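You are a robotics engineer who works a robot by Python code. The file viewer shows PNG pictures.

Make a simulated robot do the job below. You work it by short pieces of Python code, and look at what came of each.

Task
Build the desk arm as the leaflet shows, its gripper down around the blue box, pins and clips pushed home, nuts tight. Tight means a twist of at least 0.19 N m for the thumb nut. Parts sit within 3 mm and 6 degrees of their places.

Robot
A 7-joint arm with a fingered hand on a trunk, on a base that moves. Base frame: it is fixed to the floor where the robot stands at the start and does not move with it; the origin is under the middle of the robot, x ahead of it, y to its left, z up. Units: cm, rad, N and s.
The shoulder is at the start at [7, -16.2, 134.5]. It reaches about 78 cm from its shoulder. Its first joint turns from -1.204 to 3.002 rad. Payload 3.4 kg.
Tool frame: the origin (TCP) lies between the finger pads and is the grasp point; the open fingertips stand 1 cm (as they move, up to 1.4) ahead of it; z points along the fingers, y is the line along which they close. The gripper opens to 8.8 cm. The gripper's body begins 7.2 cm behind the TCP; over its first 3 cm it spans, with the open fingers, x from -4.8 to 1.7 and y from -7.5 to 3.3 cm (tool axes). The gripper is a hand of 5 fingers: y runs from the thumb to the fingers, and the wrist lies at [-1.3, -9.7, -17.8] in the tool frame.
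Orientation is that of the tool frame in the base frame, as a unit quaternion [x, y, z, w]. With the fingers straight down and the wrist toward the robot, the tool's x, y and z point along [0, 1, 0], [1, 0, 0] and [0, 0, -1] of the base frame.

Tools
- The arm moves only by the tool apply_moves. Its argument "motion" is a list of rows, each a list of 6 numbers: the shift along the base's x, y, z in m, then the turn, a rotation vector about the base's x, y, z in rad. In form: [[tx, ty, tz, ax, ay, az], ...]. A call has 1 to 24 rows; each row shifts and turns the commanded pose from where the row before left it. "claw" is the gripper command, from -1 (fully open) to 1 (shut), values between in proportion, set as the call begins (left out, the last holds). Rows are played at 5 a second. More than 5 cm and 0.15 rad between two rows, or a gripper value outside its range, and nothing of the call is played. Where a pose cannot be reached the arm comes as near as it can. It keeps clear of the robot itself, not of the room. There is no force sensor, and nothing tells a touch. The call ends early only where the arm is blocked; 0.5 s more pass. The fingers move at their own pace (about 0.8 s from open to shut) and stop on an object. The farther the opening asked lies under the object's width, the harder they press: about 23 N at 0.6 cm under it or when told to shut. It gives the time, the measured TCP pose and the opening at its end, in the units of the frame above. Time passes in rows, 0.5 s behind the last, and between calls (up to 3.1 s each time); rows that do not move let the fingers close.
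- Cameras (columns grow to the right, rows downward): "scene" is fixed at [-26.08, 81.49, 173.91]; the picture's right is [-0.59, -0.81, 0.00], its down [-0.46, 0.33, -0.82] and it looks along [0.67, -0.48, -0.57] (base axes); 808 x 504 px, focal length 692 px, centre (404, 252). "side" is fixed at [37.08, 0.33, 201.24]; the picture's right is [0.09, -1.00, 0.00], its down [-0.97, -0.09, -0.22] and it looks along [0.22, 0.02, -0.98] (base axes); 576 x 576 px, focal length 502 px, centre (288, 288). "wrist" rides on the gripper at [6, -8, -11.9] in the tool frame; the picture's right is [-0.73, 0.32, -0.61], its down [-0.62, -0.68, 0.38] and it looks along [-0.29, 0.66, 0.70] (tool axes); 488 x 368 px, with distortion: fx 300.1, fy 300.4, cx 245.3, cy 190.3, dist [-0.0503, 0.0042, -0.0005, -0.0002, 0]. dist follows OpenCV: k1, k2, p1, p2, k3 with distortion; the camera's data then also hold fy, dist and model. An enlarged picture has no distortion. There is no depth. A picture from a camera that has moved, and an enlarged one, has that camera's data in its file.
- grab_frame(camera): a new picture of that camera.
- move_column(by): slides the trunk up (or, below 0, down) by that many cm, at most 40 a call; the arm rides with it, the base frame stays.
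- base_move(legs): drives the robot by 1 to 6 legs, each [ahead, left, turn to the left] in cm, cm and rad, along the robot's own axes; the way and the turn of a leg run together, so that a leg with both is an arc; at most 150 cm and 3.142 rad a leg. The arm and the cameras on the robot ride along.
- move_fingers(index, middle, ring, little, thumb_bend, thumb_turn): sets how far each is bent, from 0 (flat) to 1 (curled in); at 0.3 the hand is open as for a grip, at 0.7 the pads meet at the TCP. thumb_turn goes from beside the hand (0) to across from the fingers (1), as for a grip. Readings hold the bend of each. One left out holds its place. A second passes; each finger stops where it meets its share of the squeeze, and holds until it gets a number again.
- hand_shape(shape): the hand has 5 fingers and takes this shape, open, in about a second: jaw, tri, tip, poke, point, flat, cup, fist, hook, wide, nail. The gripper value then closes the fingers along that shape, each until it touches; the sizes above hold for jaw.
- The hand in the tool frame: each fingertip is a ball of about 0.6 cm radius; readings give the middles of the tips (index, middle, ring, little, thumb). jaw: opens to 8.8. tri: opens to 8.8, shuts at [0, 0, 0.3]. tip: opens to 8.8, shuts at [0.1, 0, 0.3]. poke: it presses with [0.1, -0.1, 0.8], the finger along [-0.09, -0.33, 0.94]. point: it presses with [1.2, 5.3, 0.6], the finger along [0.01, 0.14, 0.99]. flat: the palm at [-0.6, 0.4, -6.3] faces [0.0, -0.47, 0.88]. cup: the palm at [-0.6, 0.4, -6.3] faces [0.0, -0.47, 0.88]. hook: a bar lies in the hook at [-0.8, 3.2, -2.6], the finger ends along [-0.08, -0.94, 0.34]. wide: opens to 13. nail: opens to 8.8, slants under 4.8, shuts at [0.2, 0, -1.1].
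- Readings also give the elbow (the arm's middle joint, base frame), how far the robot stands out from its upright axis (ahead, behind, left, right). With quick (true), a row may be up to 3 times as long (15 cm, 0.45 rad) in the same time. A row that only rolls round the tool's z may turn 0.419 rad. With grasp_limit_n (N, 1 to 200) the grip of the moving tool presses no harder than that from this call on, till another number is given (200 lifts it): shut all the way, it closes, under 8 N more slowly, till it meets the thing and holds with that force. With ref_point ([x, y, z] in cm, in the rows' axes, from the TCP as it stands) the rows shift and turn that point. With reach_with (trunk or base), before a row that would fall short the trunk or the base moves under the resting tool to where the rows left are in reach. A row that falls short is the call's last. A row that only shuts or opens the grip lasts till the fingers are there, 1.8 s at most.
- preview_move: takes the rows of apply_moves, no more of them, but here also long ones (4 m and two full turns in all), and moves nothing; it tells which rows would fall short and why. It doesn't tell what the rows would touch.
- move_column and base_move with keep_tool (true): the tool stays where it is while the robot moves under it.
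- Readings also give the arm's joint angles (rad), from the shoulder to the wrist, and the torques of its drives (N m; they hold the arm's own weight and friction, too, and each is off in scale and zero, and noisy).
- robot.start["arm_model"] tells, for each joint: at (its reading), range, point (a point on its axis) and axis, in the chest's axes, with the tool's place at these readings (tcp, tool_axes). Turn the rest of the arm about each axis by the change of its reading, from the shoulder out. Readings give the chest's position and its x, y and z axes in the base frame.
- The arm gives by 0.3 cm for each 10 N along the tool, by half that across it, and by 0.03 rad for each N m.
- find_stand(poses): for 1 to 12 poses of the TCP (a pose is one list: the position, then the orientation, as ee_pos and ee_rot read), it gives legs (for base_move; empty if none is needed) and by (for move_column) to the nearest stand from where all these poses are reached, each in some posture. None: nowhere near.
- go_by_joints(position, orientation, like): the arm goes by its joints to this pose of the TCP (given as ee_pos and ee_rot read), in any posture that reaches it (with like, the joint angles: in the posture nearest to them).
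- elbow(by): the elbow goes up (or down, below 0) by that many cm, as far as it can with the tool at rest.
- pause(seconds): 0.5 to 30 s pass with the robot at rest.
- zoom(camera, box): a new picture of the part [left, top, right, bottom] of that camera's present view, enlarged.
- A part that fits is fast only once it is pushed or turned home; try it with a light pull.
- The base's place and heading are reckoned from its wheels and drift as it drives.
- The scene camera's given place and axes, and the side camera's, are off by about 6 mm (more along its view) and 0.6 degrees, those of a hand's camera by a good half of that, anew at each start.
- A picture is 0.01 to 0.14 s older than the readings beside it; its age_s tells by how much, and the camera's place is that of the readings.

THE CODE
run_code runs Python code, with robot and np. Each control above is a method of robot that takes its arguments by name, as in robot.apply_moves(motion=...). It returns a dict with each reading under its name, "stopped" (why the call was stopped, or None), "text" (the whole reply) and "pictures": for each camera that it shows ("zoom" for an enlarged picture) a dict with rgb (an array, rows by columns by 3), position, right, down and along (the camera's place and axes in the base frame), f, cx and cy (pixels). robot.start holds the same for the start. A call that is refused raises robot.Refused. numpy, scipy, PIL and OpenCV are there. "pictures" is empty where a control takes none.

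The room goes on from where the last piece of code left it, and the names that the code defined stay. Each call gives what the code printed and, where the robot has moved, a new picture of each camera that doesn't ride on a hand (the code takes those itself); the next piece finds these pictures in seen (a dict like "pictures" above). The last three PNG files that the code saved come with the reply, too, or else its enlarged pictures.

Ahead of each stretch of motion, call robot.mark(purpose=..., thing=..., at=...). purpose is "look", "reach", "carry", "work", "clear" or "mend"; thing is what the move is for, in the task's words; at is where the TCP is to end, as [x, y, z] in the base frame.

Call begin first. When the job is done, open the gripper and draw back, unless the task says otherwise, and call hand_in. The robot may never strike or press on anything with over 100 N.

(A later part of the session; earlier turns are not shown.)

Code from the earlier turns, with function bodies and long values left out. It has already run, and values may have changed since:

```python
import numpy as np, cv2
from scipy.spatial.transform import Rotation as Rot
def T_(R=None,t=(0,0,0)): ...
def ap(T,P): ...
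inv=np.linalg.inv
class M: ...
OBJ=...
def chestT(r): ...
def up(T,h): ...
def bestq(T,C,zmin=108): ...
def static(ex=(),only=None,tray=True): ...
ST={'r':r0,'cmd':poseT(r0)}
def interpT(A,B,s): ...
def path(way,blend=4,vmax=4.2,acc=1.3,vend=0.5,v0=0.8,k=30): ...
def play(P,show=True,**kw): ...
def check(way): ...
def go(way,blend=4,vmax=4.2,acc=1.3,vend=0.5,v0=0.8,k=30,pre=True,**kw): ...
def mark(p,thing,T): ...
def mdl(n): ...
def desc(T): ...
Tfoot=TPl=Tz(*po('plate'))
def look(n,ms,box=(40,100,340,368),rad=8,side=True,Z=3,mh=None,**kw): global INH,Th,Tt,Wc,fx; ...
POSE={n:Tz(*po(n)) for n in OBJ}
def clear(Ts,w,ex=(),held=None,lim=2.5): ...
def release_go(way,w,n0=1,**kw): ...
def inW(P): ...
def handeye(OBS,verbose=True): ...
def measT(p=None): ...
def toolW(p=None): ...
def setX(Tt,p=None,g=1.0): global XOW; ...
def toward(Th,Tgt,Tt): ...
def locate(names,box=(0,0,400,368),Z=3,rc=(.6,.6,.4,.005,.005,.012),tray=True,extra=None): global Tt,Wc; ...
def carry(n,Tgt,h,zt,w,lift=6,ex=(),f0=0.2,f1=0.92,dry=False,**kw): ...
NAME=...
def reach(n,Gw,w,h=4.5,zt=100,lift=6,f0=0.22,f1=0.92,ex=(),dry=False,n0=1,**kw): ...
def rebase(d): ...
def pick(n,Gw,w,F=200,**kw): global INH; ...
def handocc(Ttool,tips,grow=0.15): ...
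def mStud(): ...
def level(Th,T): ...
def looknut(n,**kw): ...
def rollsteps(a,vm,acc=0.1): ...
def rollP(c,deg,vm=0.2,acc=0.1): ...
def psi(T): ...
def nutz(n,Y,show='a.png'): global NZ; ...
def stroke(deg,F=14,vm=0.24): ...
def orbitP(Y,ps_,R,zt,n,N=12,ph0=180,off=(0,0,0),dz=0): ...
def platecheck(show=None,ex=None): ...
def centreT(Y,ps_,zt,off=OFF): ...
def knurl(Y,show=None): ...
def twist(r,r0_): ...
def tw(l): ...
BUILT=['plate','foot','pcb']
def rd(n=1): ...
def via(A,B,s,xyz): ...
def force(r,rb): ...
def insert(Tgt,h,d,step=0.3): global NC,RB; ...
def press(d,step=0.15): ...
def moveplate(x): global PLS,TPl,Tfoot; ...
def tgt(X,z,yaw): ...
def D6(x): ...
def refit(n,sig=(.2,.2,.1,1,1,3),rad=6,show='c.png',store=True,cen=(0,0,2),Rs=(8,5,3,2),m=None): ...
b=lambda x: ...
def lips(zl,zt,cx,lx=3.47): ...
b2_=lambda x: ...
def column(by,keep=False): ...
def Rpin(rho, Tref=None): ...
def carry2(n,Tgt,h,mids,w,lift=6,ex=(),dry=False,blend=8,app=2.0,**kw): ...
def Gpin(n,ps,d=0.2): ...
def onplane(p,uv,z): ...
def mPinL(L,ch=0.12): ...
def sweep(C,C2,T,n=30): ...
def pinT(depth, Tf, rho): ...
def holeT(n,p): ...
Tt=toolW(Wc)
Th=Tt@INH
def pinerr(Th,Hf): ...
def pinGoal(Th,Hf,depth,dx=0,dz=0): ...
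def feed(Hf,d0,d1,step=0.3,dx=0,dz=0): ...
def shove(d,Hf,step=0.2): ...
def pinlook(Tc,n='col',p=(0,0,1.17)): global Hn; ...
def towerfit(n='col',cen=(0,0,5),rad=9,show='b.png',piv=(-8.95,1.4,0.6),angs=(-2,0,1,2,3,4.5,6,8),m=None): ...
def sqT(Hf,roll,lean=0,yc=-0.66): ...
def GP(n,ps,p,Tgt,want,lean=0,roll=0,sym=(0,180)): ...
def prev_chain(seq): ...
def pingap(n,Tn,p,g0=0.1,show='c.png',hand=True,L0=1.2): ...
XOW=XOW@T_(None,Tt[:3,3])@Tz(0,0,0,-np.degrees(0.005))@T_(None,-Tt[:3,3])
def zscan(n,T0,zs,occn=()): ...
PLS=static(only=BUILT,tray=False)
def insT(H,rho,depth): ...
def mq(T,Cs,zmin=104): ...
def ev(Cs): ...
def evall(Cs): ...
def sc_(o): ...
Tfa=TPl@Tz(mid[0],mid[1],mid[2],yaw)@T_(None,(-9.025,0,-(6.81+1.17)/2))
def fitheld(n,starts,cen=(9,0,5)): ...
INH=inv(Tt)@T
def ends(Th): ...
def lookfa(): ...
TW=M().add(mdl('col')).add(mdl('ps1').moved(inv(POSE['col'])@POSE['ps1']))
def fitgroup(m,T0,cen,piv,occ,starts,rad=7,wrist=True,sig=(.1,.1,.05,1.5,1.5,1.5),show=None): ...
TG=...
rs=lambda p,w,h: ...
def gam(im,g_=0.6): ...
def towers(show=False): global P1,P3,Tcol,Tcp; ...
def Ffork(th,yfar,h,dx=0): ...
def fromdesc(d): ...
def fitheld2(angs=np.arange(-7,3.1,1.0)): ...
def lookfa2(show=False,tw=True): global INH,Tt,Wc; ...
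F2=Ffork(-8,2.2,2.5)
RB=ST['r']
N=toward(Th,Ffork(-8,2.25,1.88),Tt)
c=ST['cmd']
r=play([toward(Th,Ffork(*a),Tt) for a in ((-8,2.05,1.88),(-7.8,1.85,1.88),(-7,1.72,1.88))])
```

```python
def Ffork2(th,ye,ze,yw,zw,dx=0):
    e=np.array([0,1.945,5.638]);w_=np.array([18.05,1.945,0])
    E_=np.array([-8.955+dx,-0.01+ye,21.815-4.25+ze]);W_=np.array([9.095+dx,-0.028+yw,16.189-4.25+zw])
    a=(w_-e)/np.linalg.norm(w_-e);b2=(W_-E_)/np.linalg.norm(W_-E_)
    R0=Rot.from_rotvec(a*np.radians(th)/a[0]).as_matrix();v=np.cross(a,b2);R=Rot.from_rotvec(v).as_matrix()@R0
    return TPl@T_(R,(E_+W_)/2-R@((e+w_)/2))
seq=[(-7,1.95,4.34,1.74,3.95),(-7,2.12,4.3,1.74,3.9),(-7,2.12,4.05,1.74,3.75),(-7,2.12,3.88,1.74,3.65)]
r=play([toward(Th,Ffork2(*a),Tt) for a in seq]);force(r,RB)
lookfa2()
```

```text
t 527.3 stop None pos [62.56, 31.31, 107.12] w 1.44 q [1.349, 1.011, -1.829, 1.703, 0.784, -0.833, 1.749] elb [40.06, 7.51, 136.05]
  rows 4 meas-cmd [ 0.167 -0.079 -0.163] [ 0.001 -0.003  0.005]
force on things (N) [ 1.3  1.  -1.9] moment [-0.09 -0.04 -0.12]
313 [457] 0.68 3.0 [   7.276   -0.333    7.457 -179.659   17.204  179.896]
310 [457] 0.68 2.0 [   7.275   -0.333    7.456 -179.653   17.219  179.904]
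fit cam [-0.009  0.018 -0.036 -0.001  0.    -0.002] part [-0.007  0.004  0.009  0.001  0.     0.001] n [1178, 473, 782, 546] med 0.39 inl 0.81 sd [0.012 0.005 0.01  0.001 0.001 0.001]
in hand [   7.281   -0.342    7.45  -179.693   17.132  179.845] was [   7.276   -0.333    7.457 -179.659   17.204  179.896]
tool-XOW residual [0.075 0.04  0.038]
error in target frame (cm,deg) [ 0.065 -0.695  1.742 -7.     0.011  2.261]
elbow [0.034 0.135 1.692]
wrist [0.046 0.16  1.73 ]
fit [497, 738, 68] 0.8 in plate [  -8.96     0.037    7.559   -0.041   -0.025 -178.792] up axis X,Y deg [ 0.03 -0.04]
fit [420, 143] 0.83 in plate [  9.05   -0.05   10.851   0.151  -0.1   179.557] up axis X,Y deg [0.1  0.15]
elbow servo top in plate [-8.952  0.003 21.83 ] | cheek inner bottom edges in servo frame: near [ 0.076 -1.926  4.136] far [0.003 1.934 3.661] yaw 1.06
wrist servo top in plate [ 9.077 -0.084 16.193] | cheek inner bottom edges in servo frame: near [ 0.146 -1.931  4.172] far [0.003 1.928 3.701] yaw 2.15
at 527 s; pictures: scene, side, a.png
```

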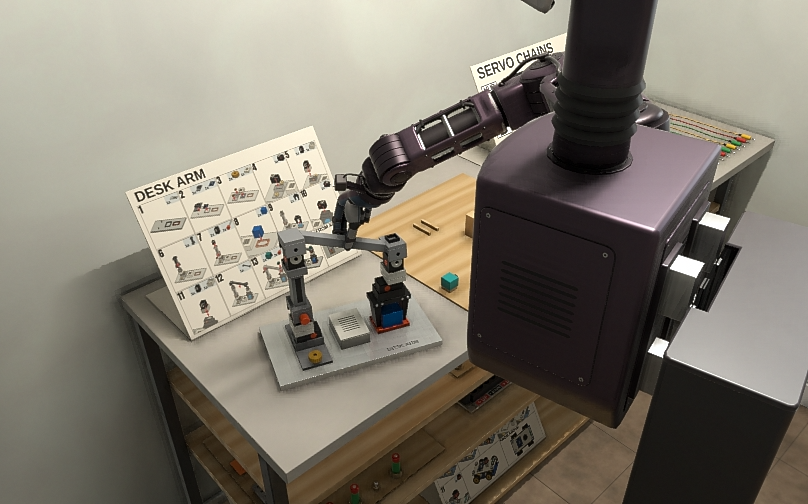

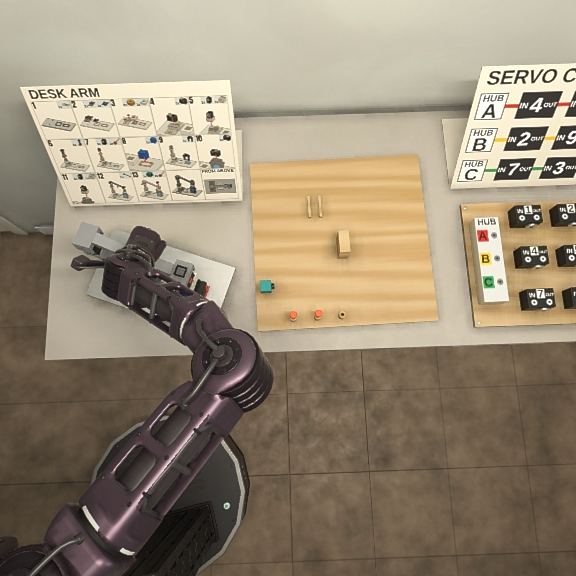

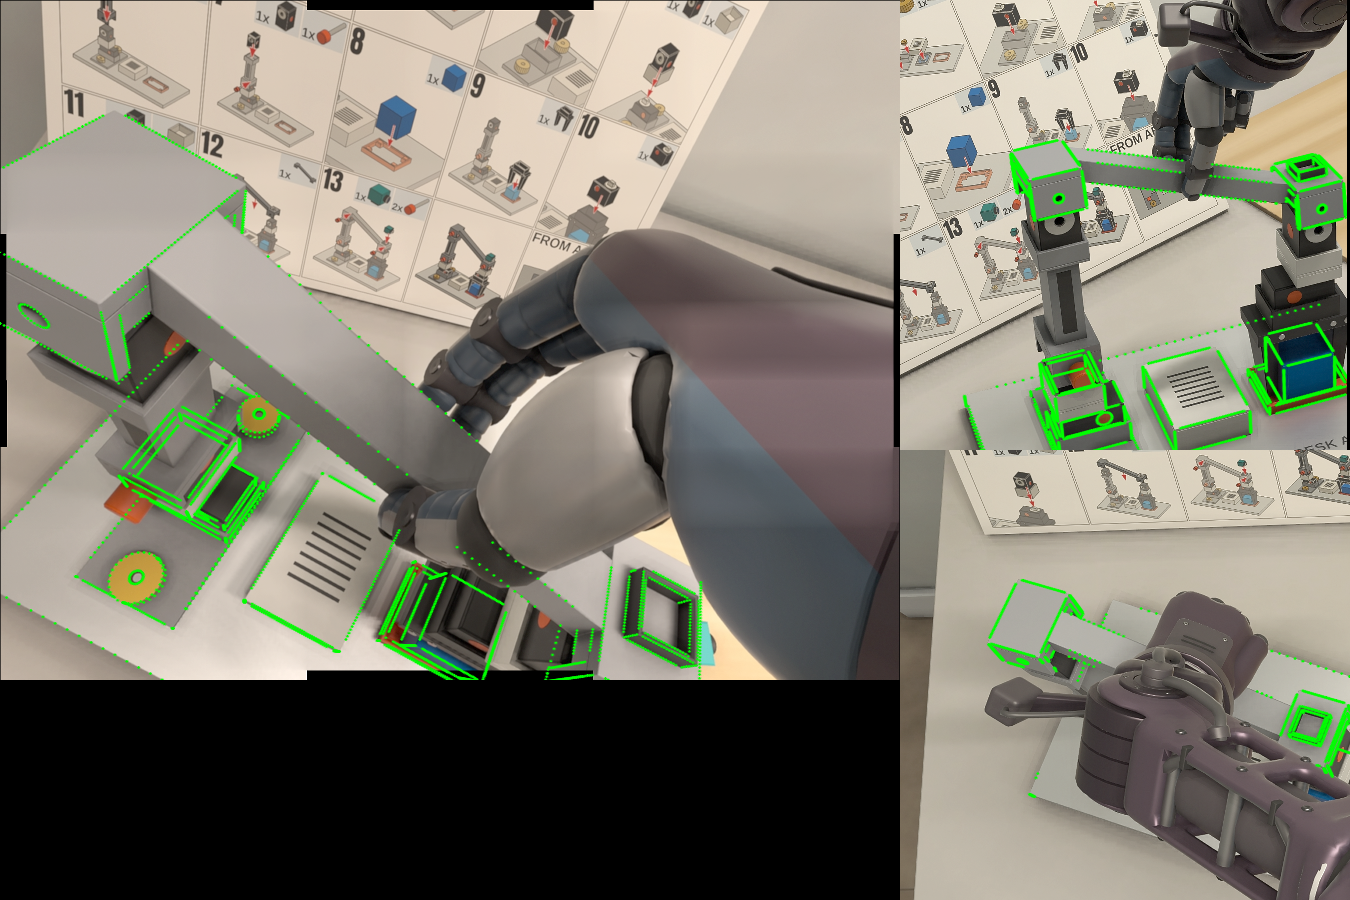

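```python
mark('work',NAME['fa'],toward(Th,Tfa,Tt))
seq=[(-6,1.93,3.6,1.9,3.63),(-4.3,1.935,3.5,1.9,3.52),(-2.5,1.94,3.4,1.91,3.41),(-1,1.945,3.32,1.91,3.32),(0,1.945,3.25,1.91,3.25)]
r=play([toward(Th,Ffork2(*a),Tt) for a in seq]);force(r,RB)
lookfa2()
```

```text
t 528.8 stop None pos [62.17, 31.29, 106.54] w 1.43 q [1.274, 1.014, -1.799, 1.78, 0.517, -0.913, 1.948] elb [39.4, 6.94, 135.06]
  rows 5 meas-cmd [ 0.02  -0.199 -0.126] [ 0.004 -0.001  0.005]
force on things (N) [-1.4 -1.1  0.7] moment [ 0.01 -0.14 -0.02]
324 [462] 0.7 3.0 [   7.247   -0.341    7.482 -179.805   17.428  179.977]
320 [462] 0.69 2.0 [   7.247   -0.338    7.484 -179.786   17.439  179.989]
fit cam [ 0.037  0.046 -0.014 -0.002  0.003 -0.002] part [ 0.004  0.004 -0.002  0.    -0.     0.   ] n [1070, 471, 778, 742] med 0.40 inl 0.82 sd [0.012 0.005 0.009 0.001 0.001 0.001]
in hand [   7.252   -0.338    7.485 -179.803   17.405  179.976] was [   7.247   -0.341    7.482 -179.805   17.428  179.977]
tool-XOW residual [0.106 0.092 0.037]
error in target frame (cm,deg) [ 0.018 -0.039  1.069 -0.166 -0.13   0.081]
elbow [ 0.002 -0.019  1.069]
wrist [ 0.015 -0.01   1.11 ]
fit [514, 655, 222] 0.81 in plate [  -8.958    0.049    7.566   -0.042   -0.027 -178.835] up axis X,Y deg [ 0.03 -0.04]
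fit [342, 220] 0.8 in plate [  9.052  -0.043  10.851  -0.022  -0.052 179.512] up axis X,Y deg [ 0.05 -0.02]
elbow servo top in plate [-8.949  0.015 21.838] | cheek inner bottom edges in servo frame: near [-0.036 -1.967  3.266] far [0.037 1.922 3.253] yaw -1.07
wrist servo top in plate [ 9.075 -0.093 16.192] | cheek inner bottom edges in servo frame: near [ 0.046 -1.97   3.318] far [0.046 1.92  3.299] yaw 0.01
at 529 s; pictures: scene, side, a.png
```

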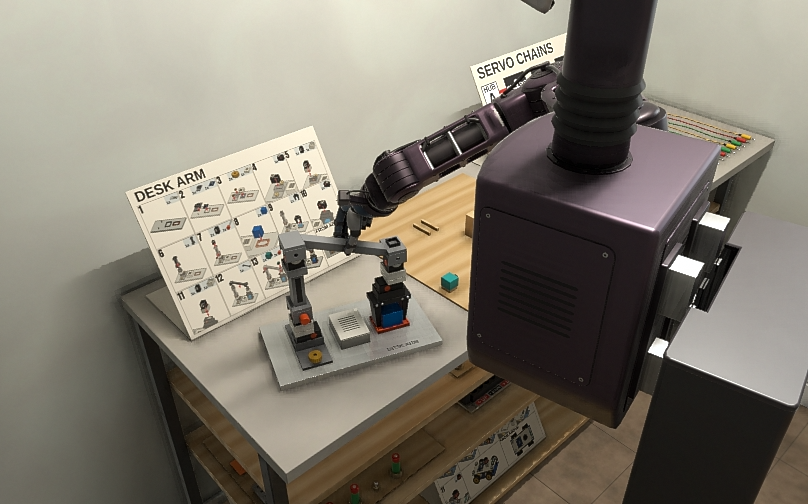

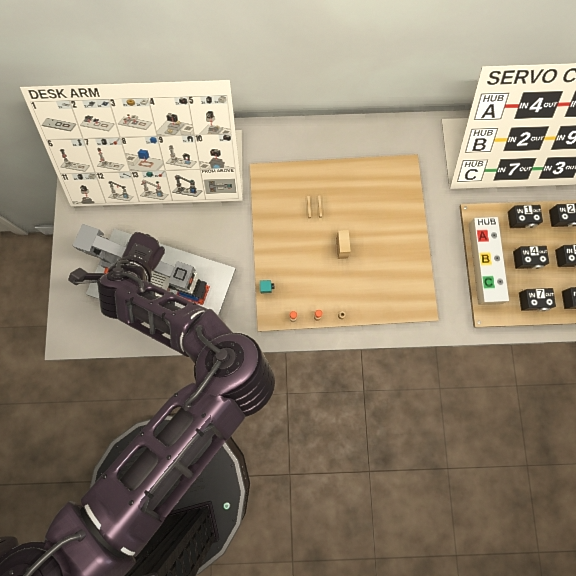

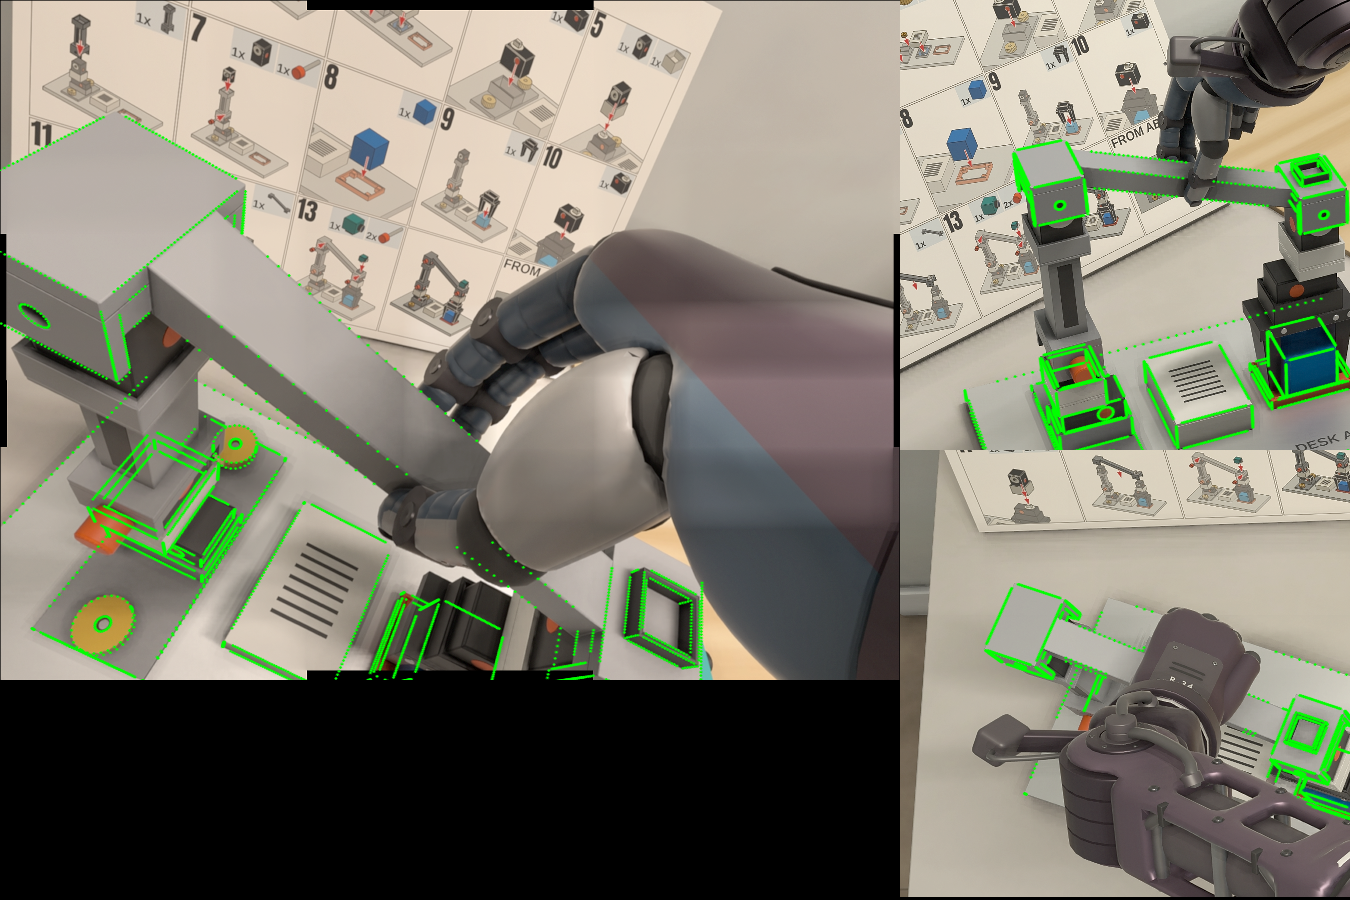

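```python
r=insert(Tfa,0.95,0.22,step=0.22)
lookfa2(True)
```

```text
t 530.6 stop None pos [62.35, 31.4, 105.45] w 1.56 q [1.246, 1.0, -1.798, 1.751, 0.49, -0.892, 1.962] elb [39.53, 7.09, 134.19]
  rows 8 meas-cmd [ 0.187 -0.092  0.092] [0.004 0.    0.006]
force on things (N) [ 0.4  0.3 -4.3] moment [-0.03 -0.04 -0.1 ]
324 [473] 0.68 2.0 [   7.221   -0.166    7.44  -179.358   17.511 -179.312]
317 [472] 0.67 1.0 [   7.221   -0.158    7.441 -179.32    17.522 -179.292]
fit cam [ 0.027  0.045  0.029 -0.003  0.002 -0.001] part [-0.075  0.017  0.016  0.003  0.007  0.003] n [1066, 473, 756, 728] med 0.42 inl 0.81 sd [0.012 0.005 0.009 0.001 0.001 0.001]
in hand [   7.225   -0.243    7.425 -179.845   17.427 -179.486] was [   7.221   -0.166    7.44  -179.358   17.511 -179.312]
tool-XOW residual [-0.039 -0.002 -0.009]
error in target frame (cm,deg) [ 0.019  0.127  0.01  -0.348 -0.113 -0.389]
elbow [0.006 0.169 0.01 ]
wrist [0.016 0.012 0.045]
fit [465, 602, 216] 0.79 in plate [  -8.948    0.075    7.576    0.239    0.085 -179.383] up axis X,Y deg [-0.09  0.24]
fit [305, 181] 0.79 in plate [  9.054  -0.06   10.847   0.396  -0.428 179.448] up axis X,Y deg [0.43 0.39]
elbow servo top in plate [-8.968  0.111 21.847] | cheek inner bottom edges in servo frame: near [-0.017 -1.869  2.194] far [0.05  2.021 2.188] yaw -0.99
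wrist servo top in plate [ 9.112 -0.071 16.189] | cheek inner bottom edges in servo frame: near [ 0.013 -1.961  2.249] far [0.04  1.929 2.246] yaw -0.4
at 531 s; pictures: scene, side, a.png, b.png, c.png
```

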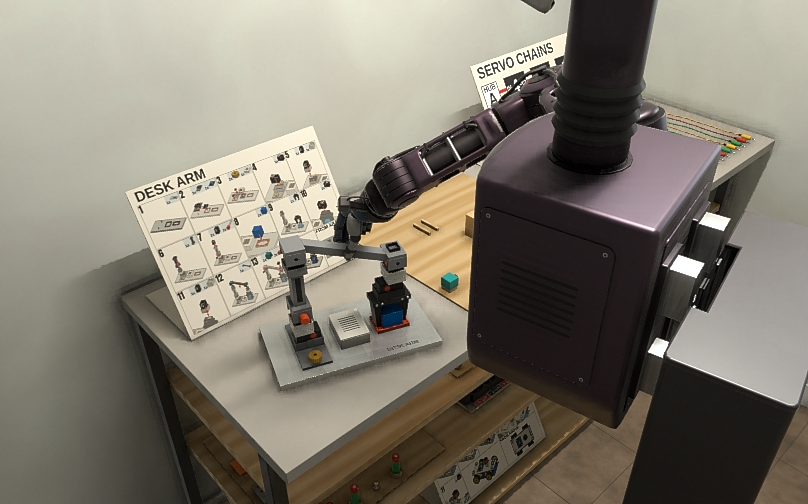

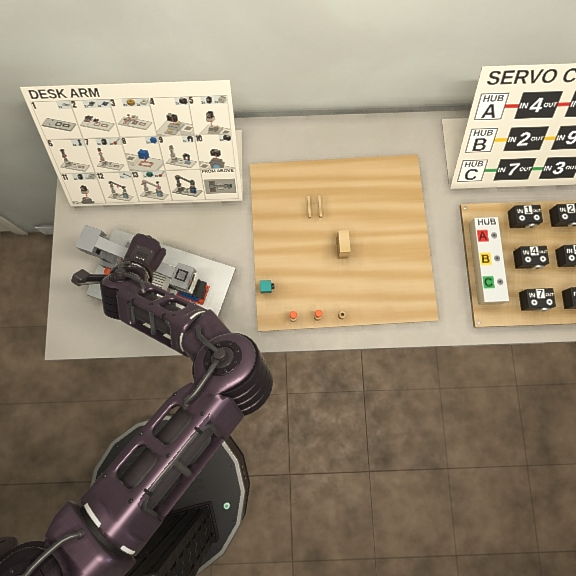

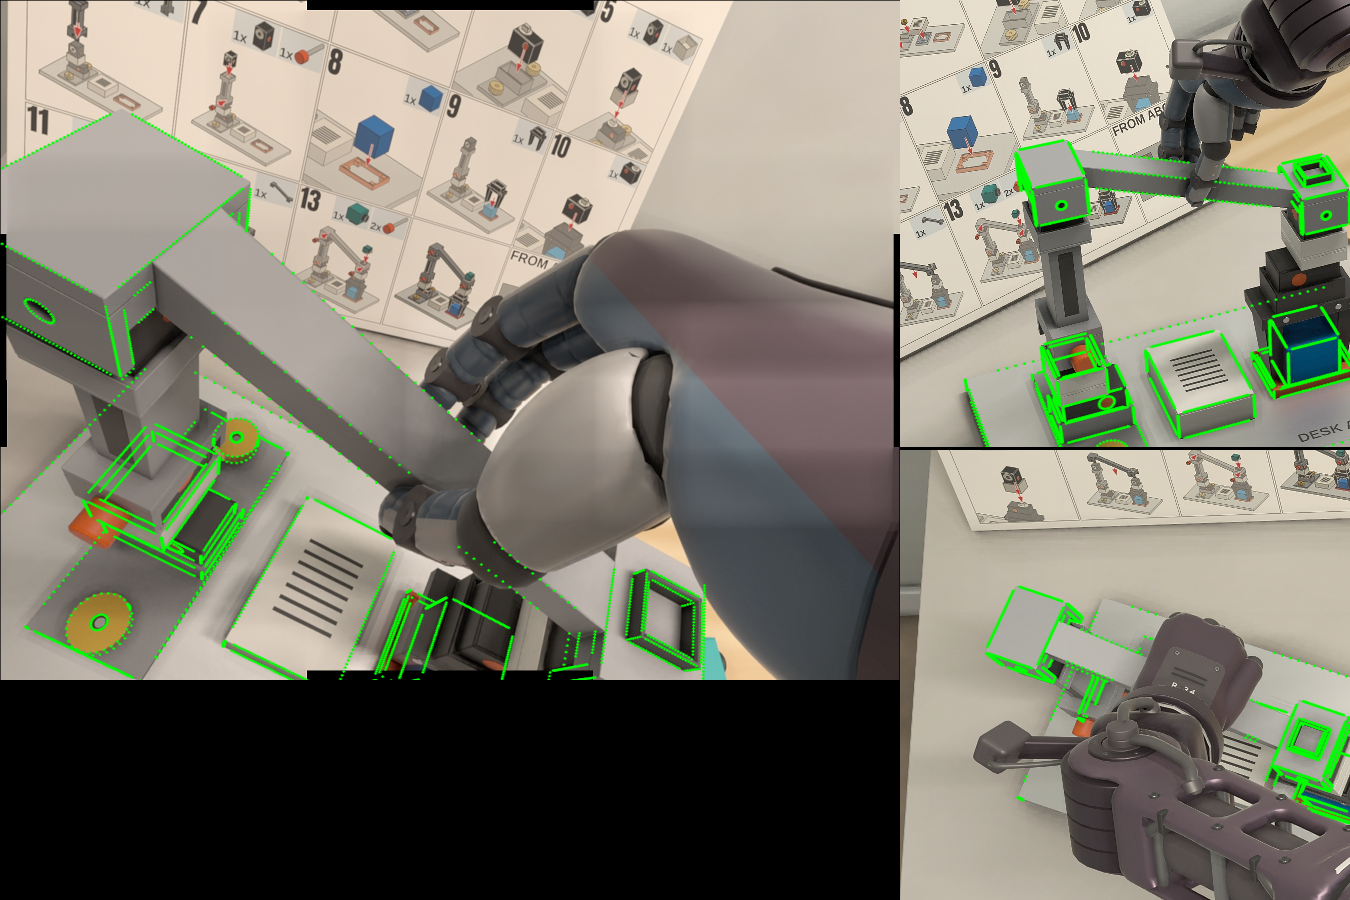

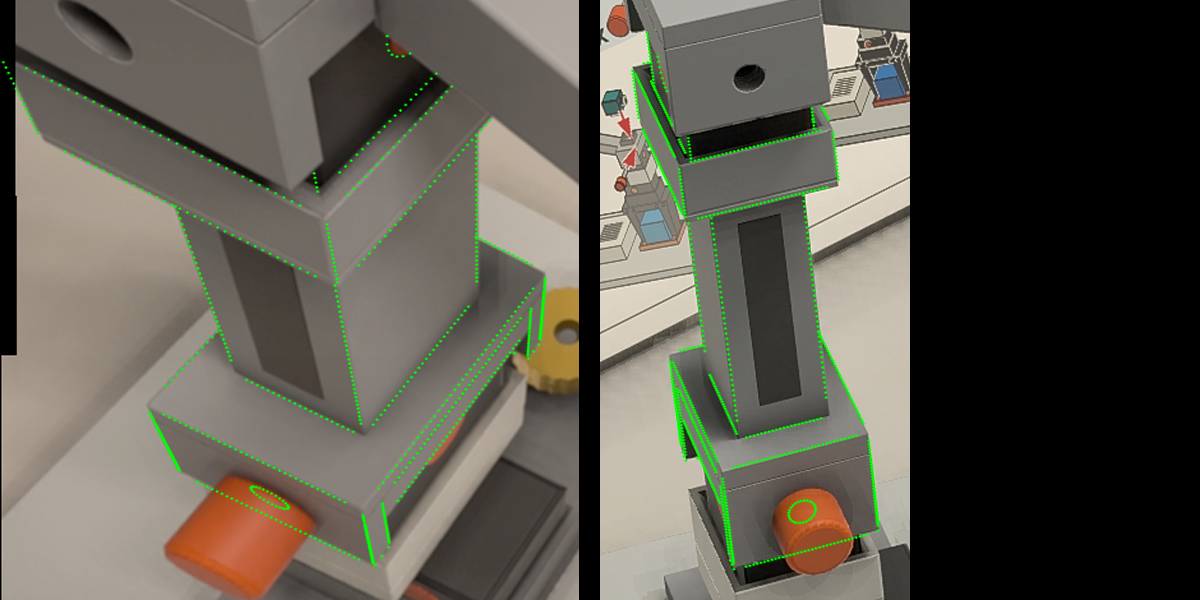

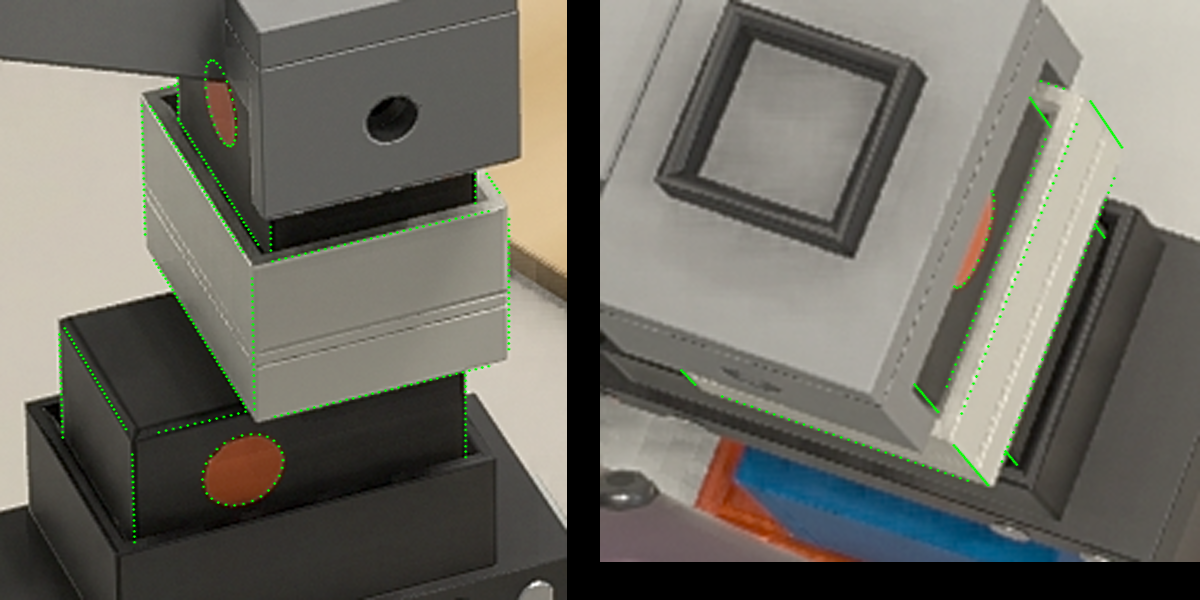

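```python
POSE['fa']=Th.copy();BUILT.append('fa')
He=holeT('fa',(0,0,6.81));Hw=holeT('fa',(18.05,0,1.17))
C=inv(XOW)@chestT(ST['r']);print(desc(C),ST['r']['trunk travel left (down, up)'])
def ang(A,B): return np.degrees(Rot.from_matrix(A[:3,:3].T@B[:3,:3]).magnitude())
for rho in (-60,-75,-90,-105,-120):
    print('rho',rho,[(nm,[ (round(float(x[0]),2),x[1].round(1).tolist(),x[2].round(0).tolist()) if x[1] is not None else None for x in (bestq(insT(H,rho,5.5),C,100),)],round(mq(insT(H,rho,0),C,100),2)) for nm,H in (('e',He),('w',Hw))])
for ps in (-30,0,20,40,60,80):
    x=bestq(Gpin('pin0',ps),C,100);print('psi',ps,round(float(x[0]),2),x[1].round(1),[round(ang(Gpin('pin0',ps),insT(He,rho,5))) for rho in (-60,-75,-90,-105,-120)])
print(ST['r']['joint angles'])
```

```text
[  2.514  37.582 141.097   0.066   0.063  19.72 ] [-89.4, 4.6]
rho -60 [('e', [(0.66, [-0.0, 0.3, -0.5, 1.5, 1.1, 0.7, -2.0], [19.0, 20.0, 111.0])], 0.69), ('w', [(0.64, [-0.4, 0.3, -0.0, 1.5, 0.3, 0.8, -1.1], [10.0, 14.0, 112.0])], 0.65)]
rho -75 [('e', [(0.53, [-0.0, 0.3, -0.5, 1.7, 1.3, 0.5, -2.5], [18.0, 19.0, 111.0])], 0.66), ('w', [(0.77, [-0.4, 0.5, -0.2, 1.6, 0.7, 0.6, -1.6], [12.0, 9.0, 115.0])], 0.85)]
rho -90 [('e', [(0.2, [0.5, 0.7, -1.4, 1.8, 2.1, 1.2, -2.8], [33.0, 14.0, 119.0])], 0.33), ('w', [(0.78, [-0.4, 0.7, -0.4, 1.7, 1.2, 0.6, -2.2], [14.0, 6.0, 117.0])], 0.91)]
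rho -105 [('e', [(0.56, [-0.0, 0.3, -0.5, 1.8, 2.3, 0.6, 2.4], [19.0, 19.0, 111.0])], 0.79), ('w', [(0.38, [-0.5, 0.4, -0.0, 1.8, 1.2, 0.1, -2.6], [9.0, 10.0, 114.0])], 0.54)]
rho -120 [('e', [(0.62, [0.0, 0.3, -0.5, 1.9, -0.6, -0.8, -1.1], [20.0, 19.0, 111.0])], 0.71), ('w', [(0.59, [-0.4, 0.5, -0.1, 1.9, -0.8, -0.3, -0.8], [11.0, 8.0, 115.0])], 0.73)]
psi -30 0.87 [ 0.7  1.2 -1.6  1.3  0.3 -0.5  2. ] [113, 121, 130, 140, 150]
psi 0 1.1 [ 0.4  1.2 -1.3  1.1  0.3 -0.1  1.4] [99, 105, 113, 121, 130]
psi 20 0.9 [-0.   1.  -0.3  0.9  1.9 -0.5 -0.9] [93, 97, 103, 110, 118]
psi 40 0.55 [ 0.3  1.  -0.6  0.6  2.3 -0.8 -1.6] [90, 92, 96, 101, 108]
Traceback (most recent call last):
  File "code222", line 8, in <module>
    x=bestq(Gpin('pin0',ps),C,100);print('psi',ps,round(float(x[0]),2),x[1].round(1),[round(ang(Gpin('pin0',ps),insT(He,rho,5))) for rho in (-60,-75,-90,-105,-120)])
                                                                       ^^^^^^^^^^
AttributeError: 'NoneType' object has no attribute 'round'
at 531 s; pictures: none, as the robot has not moved
```

```python
cW=inv(XOW)@ST['cmd']
def pinway(n,ps,H,rho):
    Gp=Gpin(n,ps);Hh=insT(H,rho,6.0);a=up(Gp,7)
    far=insT(H,rho,9.5)
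    m1=via(a,far,0.3,(52,Gp[1,3]*0.7+far[1,3]*0.3,max(103,far[2,3]-2)));m2=via(a,far,0.85,(far[0,3]-0.5,Gp[1,3]*0.15+far[1,3]*0.85,far[2,3]))
    return Gp,[a,m1,m2,far,Hh]
for ps in (0,15,30):
    for rho in (-60,-75,-90,-105):
        Gp,way=pinway('pin0',ps,He,rho)
        seq=[up(cW,4),via(cW,up(Gp,4),0.5,(56,14,108)),up(Gp,5),Gp]+way+[insT(He,rho,0)]
        print(ps,rho,prev_chain([(C,T) for T in seq])[:200])
```

```text
0 -60 every row is in reach
0 -75 every row is in reach
0 -90 every row is in reach
0 -105 every row is in reach
15 -60 every row is in reach
15 -75 every row is in reach
15 -90 every row is in reach
15 -105 every row is in reach
30 -60 every row is in reach
30 -75 every row is in reach
30 -90 every row is in reach
30 -105 every row is in reach
at 531 s; pictures: scene, side
```

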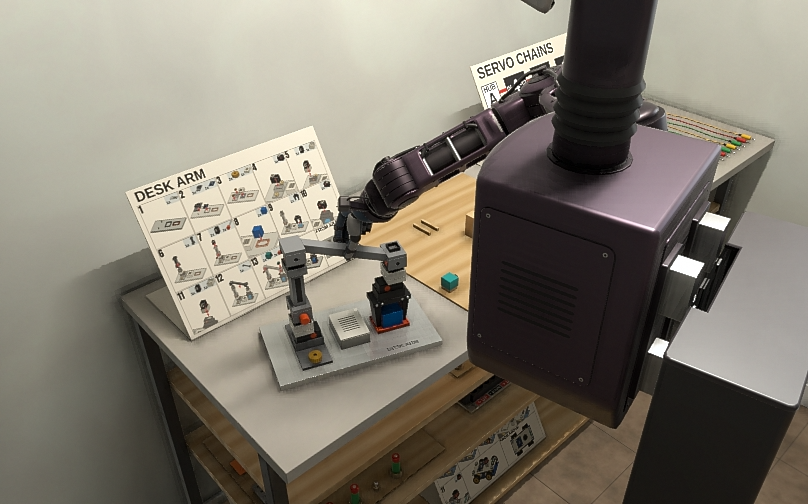

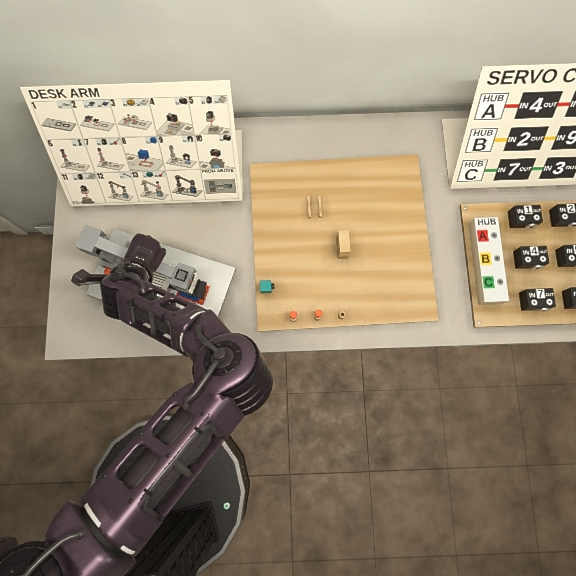

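```python
Gp=Gpin('pin0',15);c=ST['cmd'];H=XOW@up(Gp,3.5)
way=[up(c,4.0),via(c,H,0.25,(56.5,24,110.5)),via(c,H,0.85,(55.5,3,102)),up(H,2.5),H]
P=path([c]+way,5,4.6,1.4,.6);res=clear(inW(P),4.2,[],lim=3)
if min(v[0] for v in res.values())>0.5:
    mark('reach',NAME['pin0'],XOW@Gp)
    r=release_go(way,4.2,3)
    locate(['pin0','pin1','cam'],box=(0,0,400,368))
    T=refit('fa',sig=(.1,.2,.1,1,.5,1),cen=(9,0,4),rad=14,show='b.png')
```

```text
clearance {'fa': (0.78, 0), 'pin0': (2.83, 12)} of 13
preview: every row is in reach
t 536.5 stop None pos [55.34, 0.06, 94.81] w 4.2 q [0.417, 1.353, -1.274, 1.189, 2.683, -0.14, -1.117] elb [28.76, -1.36, 132.06]
  rows 16 meas-cmd [-0.034 -0.057 -0.095] [0.006 0.003 0.003]
fit cam [-0.003 -0.009  0.021  0.002  0.001 -0.   ] part [0. 0. 0. 0. 0. 0.] n [431] med 0.28 inl 0.95 sd [0. 0. 0. 0. 0. 0.]
tool [  55.206    0.732   94.9   -179.872   -0.387  105.006] resid [-0.049 -0.012 -0.038  0.03   0.017 -0.141]
fa shift [-0.007 -0.021  0.002  0.428  0.028  0.19 ] sd [0.004 0.016 0.008 0.118 0.032 0.04 ] [847, 869] 0.91 in plate [-8.938  0.122 14.152  0.08  -0.084 -0.576]
at 536 s; pictures: scene, side, a.png, b.png
```

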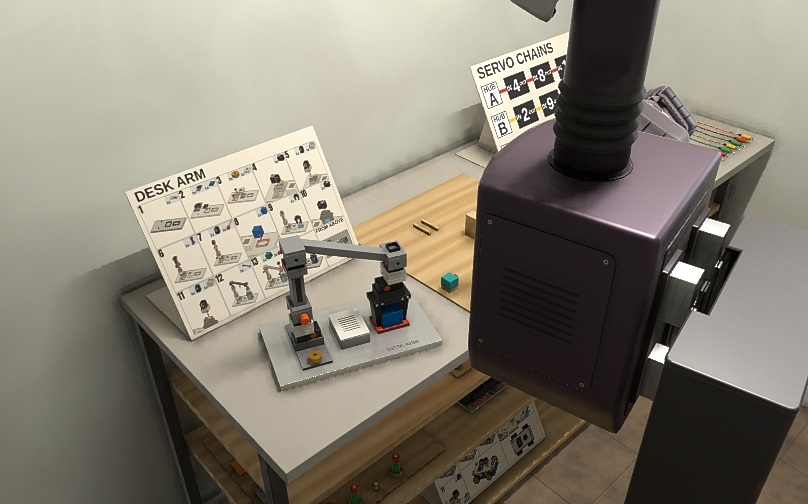

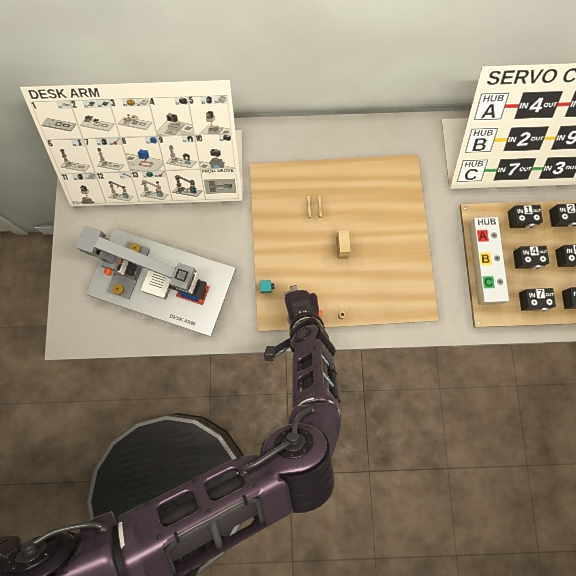

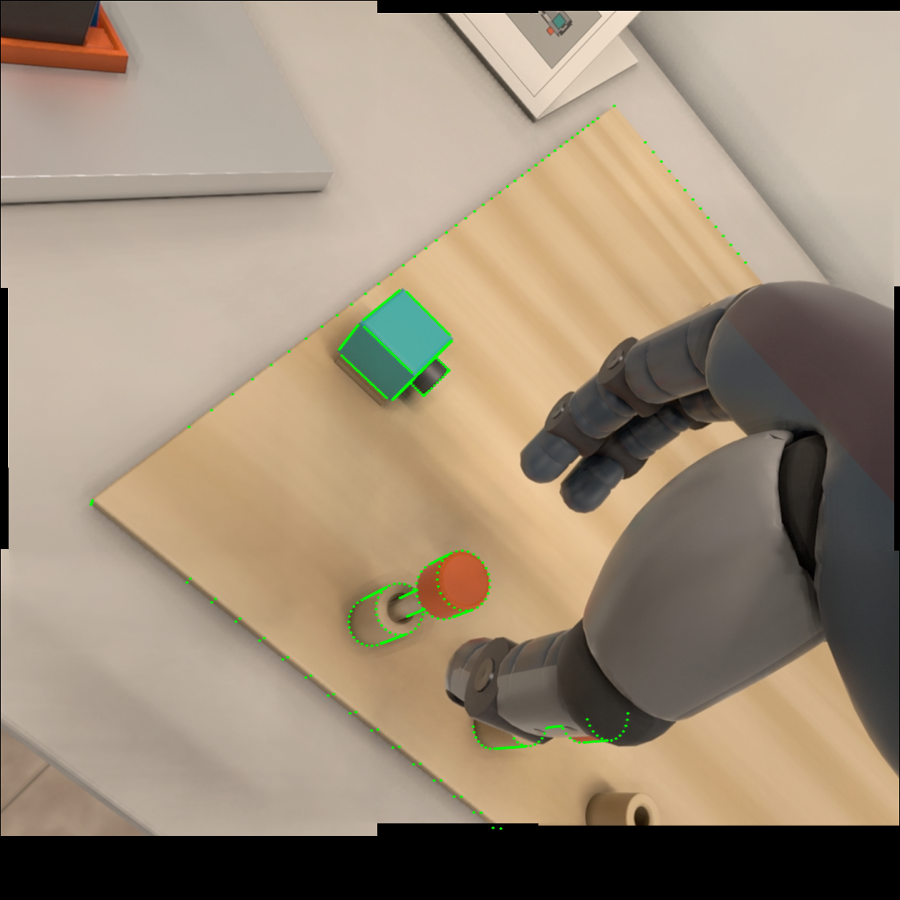

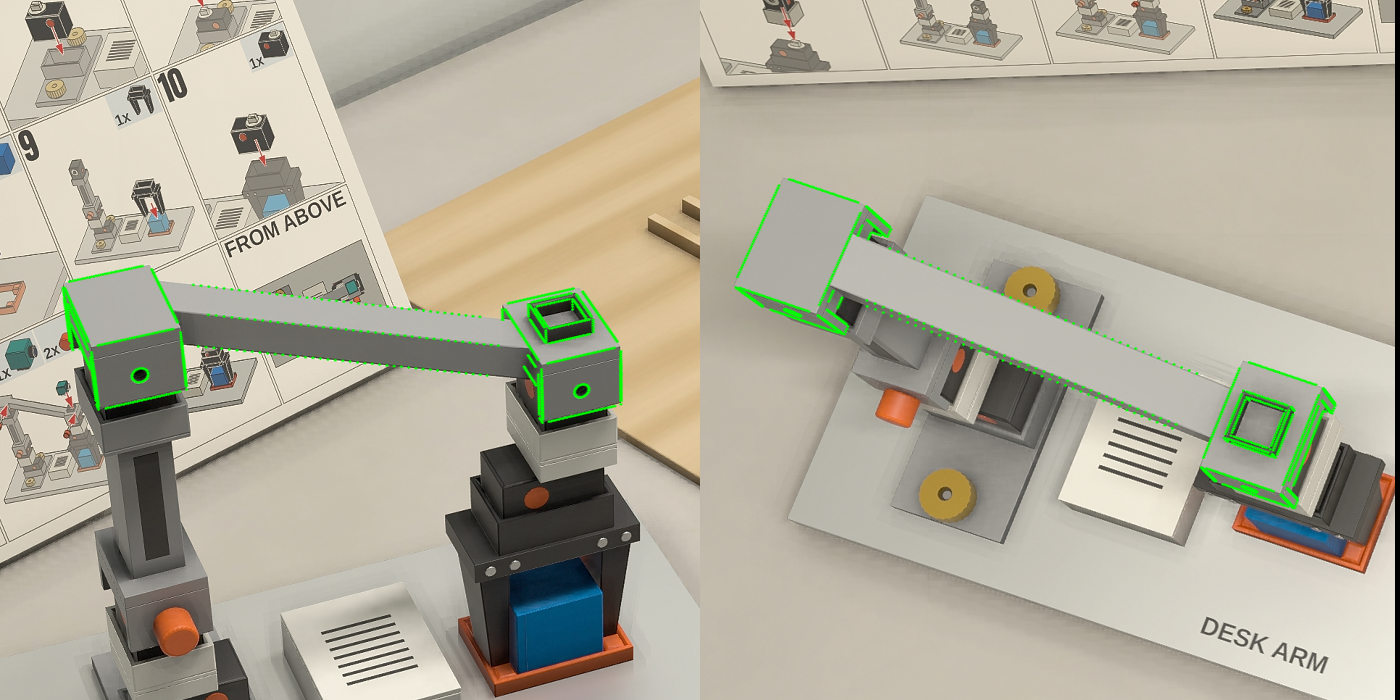

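```python
def retower():
    global TW,TG,PLS
    occ=mdl('fa').moved(POSE['fa'])
    T=fitgroup(TW,POSE['col'],ap(POSE['col'],(0,0,8)),(-8.95,0,4),occ,[(0,0,0,a,0,0) for a in (-.5,0,.5)],rad=9,wrist=False)
    D=T@inv(POSE['col']);POSE['col']=T;POSE['ps1']=D@POSE['ps1']
    T=fitgroup(TG,POSE['cp1'],ap(POSE['cp1'],(0,0,1)),(9.06,0,7),M().add(occ).add(mdl('gr').moved(POSE['gr'])),[(0,0,0,a,0,0) for a in (-.5,0,.5)],rad=6,wrist=False)
    D=T@inv(POSE['cp1'])
    for n in ('cp1','ps3','hsB'): POSE[n]=D@POSE[n]
    PLS=static(only=BUILT,tray=False)
retower()
He=holeT('fa',(0,0,6.81));Hw=holeT('fa',(18.05,0,1.17))
print('servo holes in fork frames',ap(inv(He)@POSE['ps1'],(0,0,3.39)),ap(inv(Hw)@POSE['ps3'],(0,0,3.39)))
r=pick('pin0',Gp,3.0,F=16)
OBJ0=OBJ['pin0'];OBJ['pin0']=[lambda d:mPinL(6.0,0.1),None]+list(OBJ0[2:])
RHO=-70;c=ST['cmd'];a=up(c,7);far=XOW@pinT(9.5,He,RHO)@inv(INH);Hh=XOW@pinT(6.0,He,RHO)@inv(INH)
print(desc(inv(XOW)@far),desc(inv(XOW)@Hh))
way=[a,via(a,far,0.3,(51.5,13,104.5)),via(a,far,0.85,(49,37,107.5)),far,Hh]
P=path([c]+way,6,4.4,1.3,.6);clear(inW(P),1.5,['pin0'],held=mdl('pin0').moved(INH),lim=6);print(check(way))
```

```text
fit [601, 375] 0.81 in plate [  -8.949    0.056    7.554   -0.011    0.054 -179.245] up axis X,Y deg [-0.05 -0.01]
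fit [305, 186] 0.81 in plate [  9.051  -0.051  10.853   0.514  -0.334 179.409] up axis X,Y deg [0.34 0.51]
servo holes in fork frames [-0.008 -0.083  0.003] [-0.017  0.003 -0.014]
preview: every row is in reach
t 537.5 stop None pos [55.45, 0.13, 91.34] w 3.07 q [0.302, 1.234, -1.122, 1.045, 2.705, -0.176, -1.227] elb [28.68, -0.51, 128.7]
  rows 3 meas-cmd [ 0.073 -0.094 -0.226] [ 0.009 -0.001  0.005]
t 539.4 stop None pos [55.5, 0.17, 91.38] w 0.84 q [0.304, 1.234, -1.121, 1.047, 2.705, -0.175, -1.227] elb [28.68, -0.51, 128.7]
  tips [[0.84, 0.72, 0.26], [-0.81, 0.75, 0.23], [-2.11, -0.62, -5.07], [-2.98, -0.62, -5.56], [0.0, -1.14, 0.17]]
code141:10: RuntimeWarning: invalid value encountered in divide
  R=Rpin(rho,Tf)@INH[:3,:3];zt=-Tf[:3,1];a=np.cross(R[:,2],zt);R=Rot.from_rotvec(a/np.linalg.norm(a)*np.arcsin(np.linalg.norm(a))).as_matrix()@R
numpy/linalg/_linalg.py:2431: RuntimeWarning: invalid value encountered in det
  r = _umath_linalg.det(a, signature=signature)
Traceback (most recent call last):
  File "code225", line 16, in <module>
    print(desc(inv(XOW)@far),desc(inv(XOW)@Hh))
          ~~~~^^^^^^^^^^^^^^
  File "code26", line 43, in desc
    def desc(T): return np.r_[T[:3,3],Rot.from_matrix(T[:3,:3]).as_euler('xyz',degrees=True)]
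                                      ~~~~~~~~~~~~~~~^^^^^^^^^^
numpy.linalg.LinAlgError: SVD did not converge
at 539 s; pictures: scene, side, 3050_zoom.png, 3051_zoom.png, 3052_zoom.png
```

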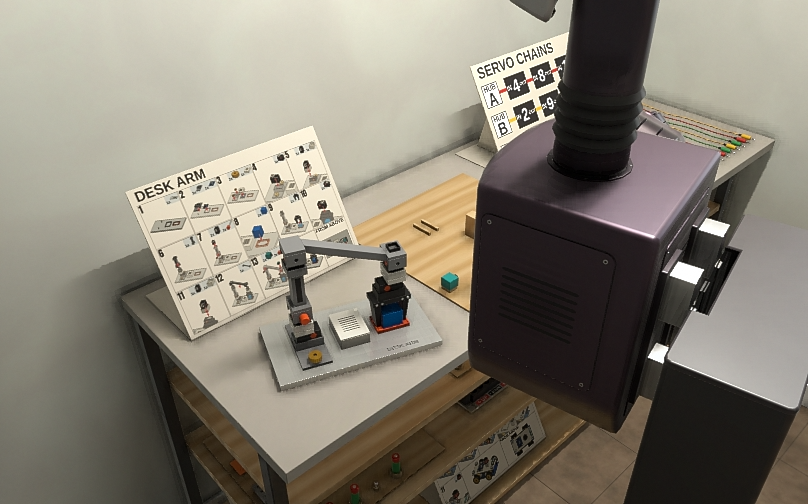

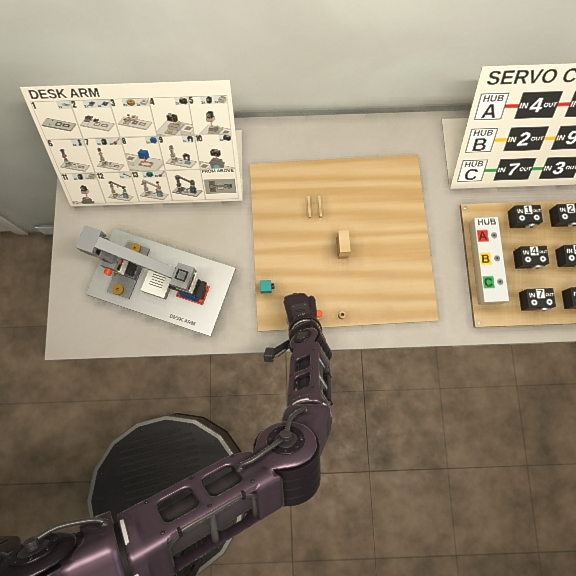

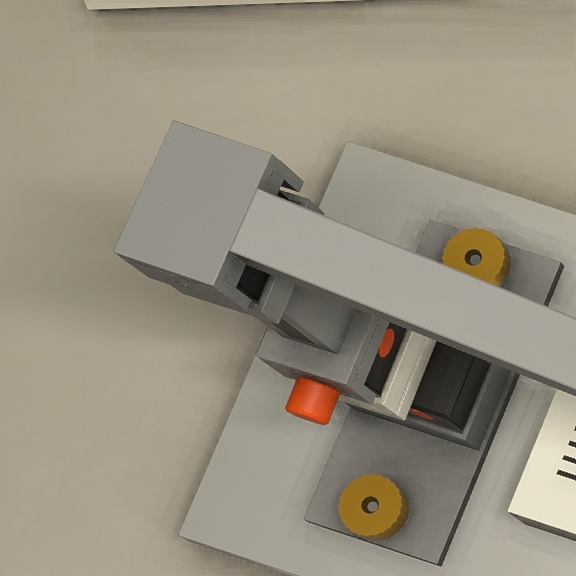

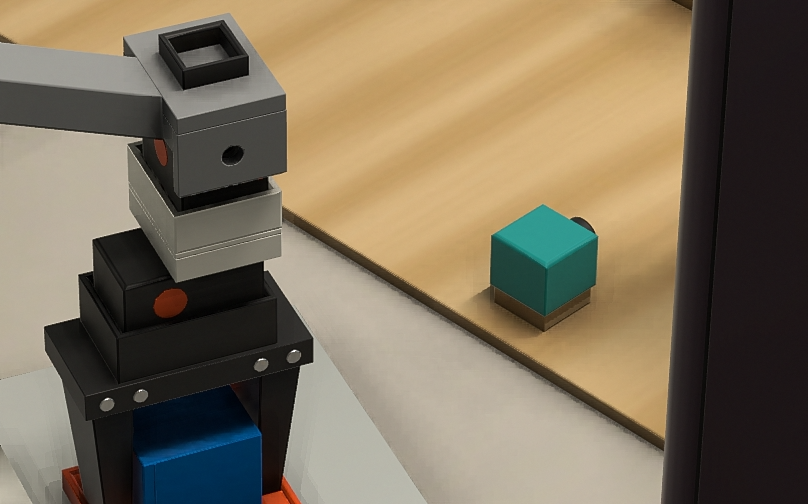

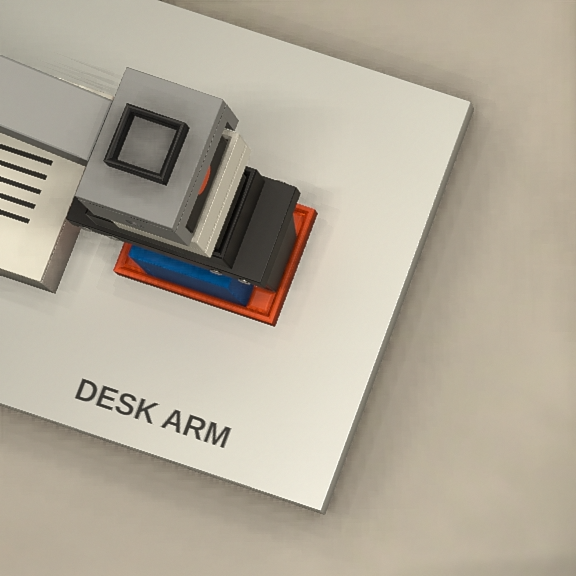

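```python
def insH(H,rho,depth): return T_(Rpin(rho,H),H[:3,3]-H[:3,1]*(3.34+depth))@T_(None,(-INH[0,3],-INH[1,3],0))
print(desc(INH))
RHO=-70;c=ST['cmd'];a=up(c,7);far=XOW@insH(He,RHO,9.5);Hh=XOW@insH(He,RHO,6.2)
print(desc(inv(XOW)@far),desc(inv(XOW)@Hh))
way=[a,via(a,far,0.3,(51.5,13,104.5)),via(a,far,0.85,(49,37,107.5)),far,Hh]
P=path([c]+way,6,4.4,1.3,.6);res=clear(inW(P),1.5,['pin0'],held=mdl('pin0').moved(INH),lim=6);ok=check(way)
if ok and min(v[0] for v in res.values())>0.9:
    mark('carry',NAME['pin0'],XOW@insH(He,RHO,0))
    r=go(way,blend=6,vmax=4.2,acc=1.2,vend=.6)
    look('pin0',PLS,box=(0,0,400,368),rad=8,rc=(.6,.6,.6,.006,.006,.012),rh=(.2,.2,.2,.06,.06,.06));pinerr(Th,He)
```

```text
[  0.    0.1  -0.2 180.    0.  105. ]
[ 51.155  44.217 107.434  89.766  70.084  75.758] [ 54.357  43.417 107.438  89.766  70.084  75.758]
clearance {'pin1': (3.98, 0), 'cp1': (3.76, 8), 'ps3': (3.44, 9), 'fa': (1.5, 16), 'ps1': (1.99, 16), 'col': (2.46, 16)} of 17
preview: every row is in reach
preview: every row is in reach
t 544.0 stop None pos [55.36, 42.58, 107.26] w 0.8 q [0.353, 0.571, -1.206, 1.658, 1.74, 1.117, -2.424] elb [29.62, 14.59, 114.89]
  rows 17 meas-cmd [ 0.178 -0.115 -0.058] [0.004 0.009 0.001]
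fit cam [ 0.007 -0.004 -0.004 -0.001 -0.001 -0.   ] part [ 0.019  0.022 -0.016 -0.    -0.001 -0.004] n [596, 81, 12, 106] med 0.40 inl 0.80 sd [0.031 0.018 0.027 0.029 0.009 0.004]
in hand [  -0.054    0.048   -0.161 -179.058   -2.674  100.422] was [  0.    0.1  -0.2 180.    0.  105. ]
tool-XOW residual [ 0.164  0.101 -0.012]
tip (X,Y,Z) [ 0.159 -3.412 -0.272] head [-0.043 -9.403 -0.012] lean X,Z deg [ 1.92 -2.48] gap to home 5.863
at 544 s; pictures: scene, side, a.png
```

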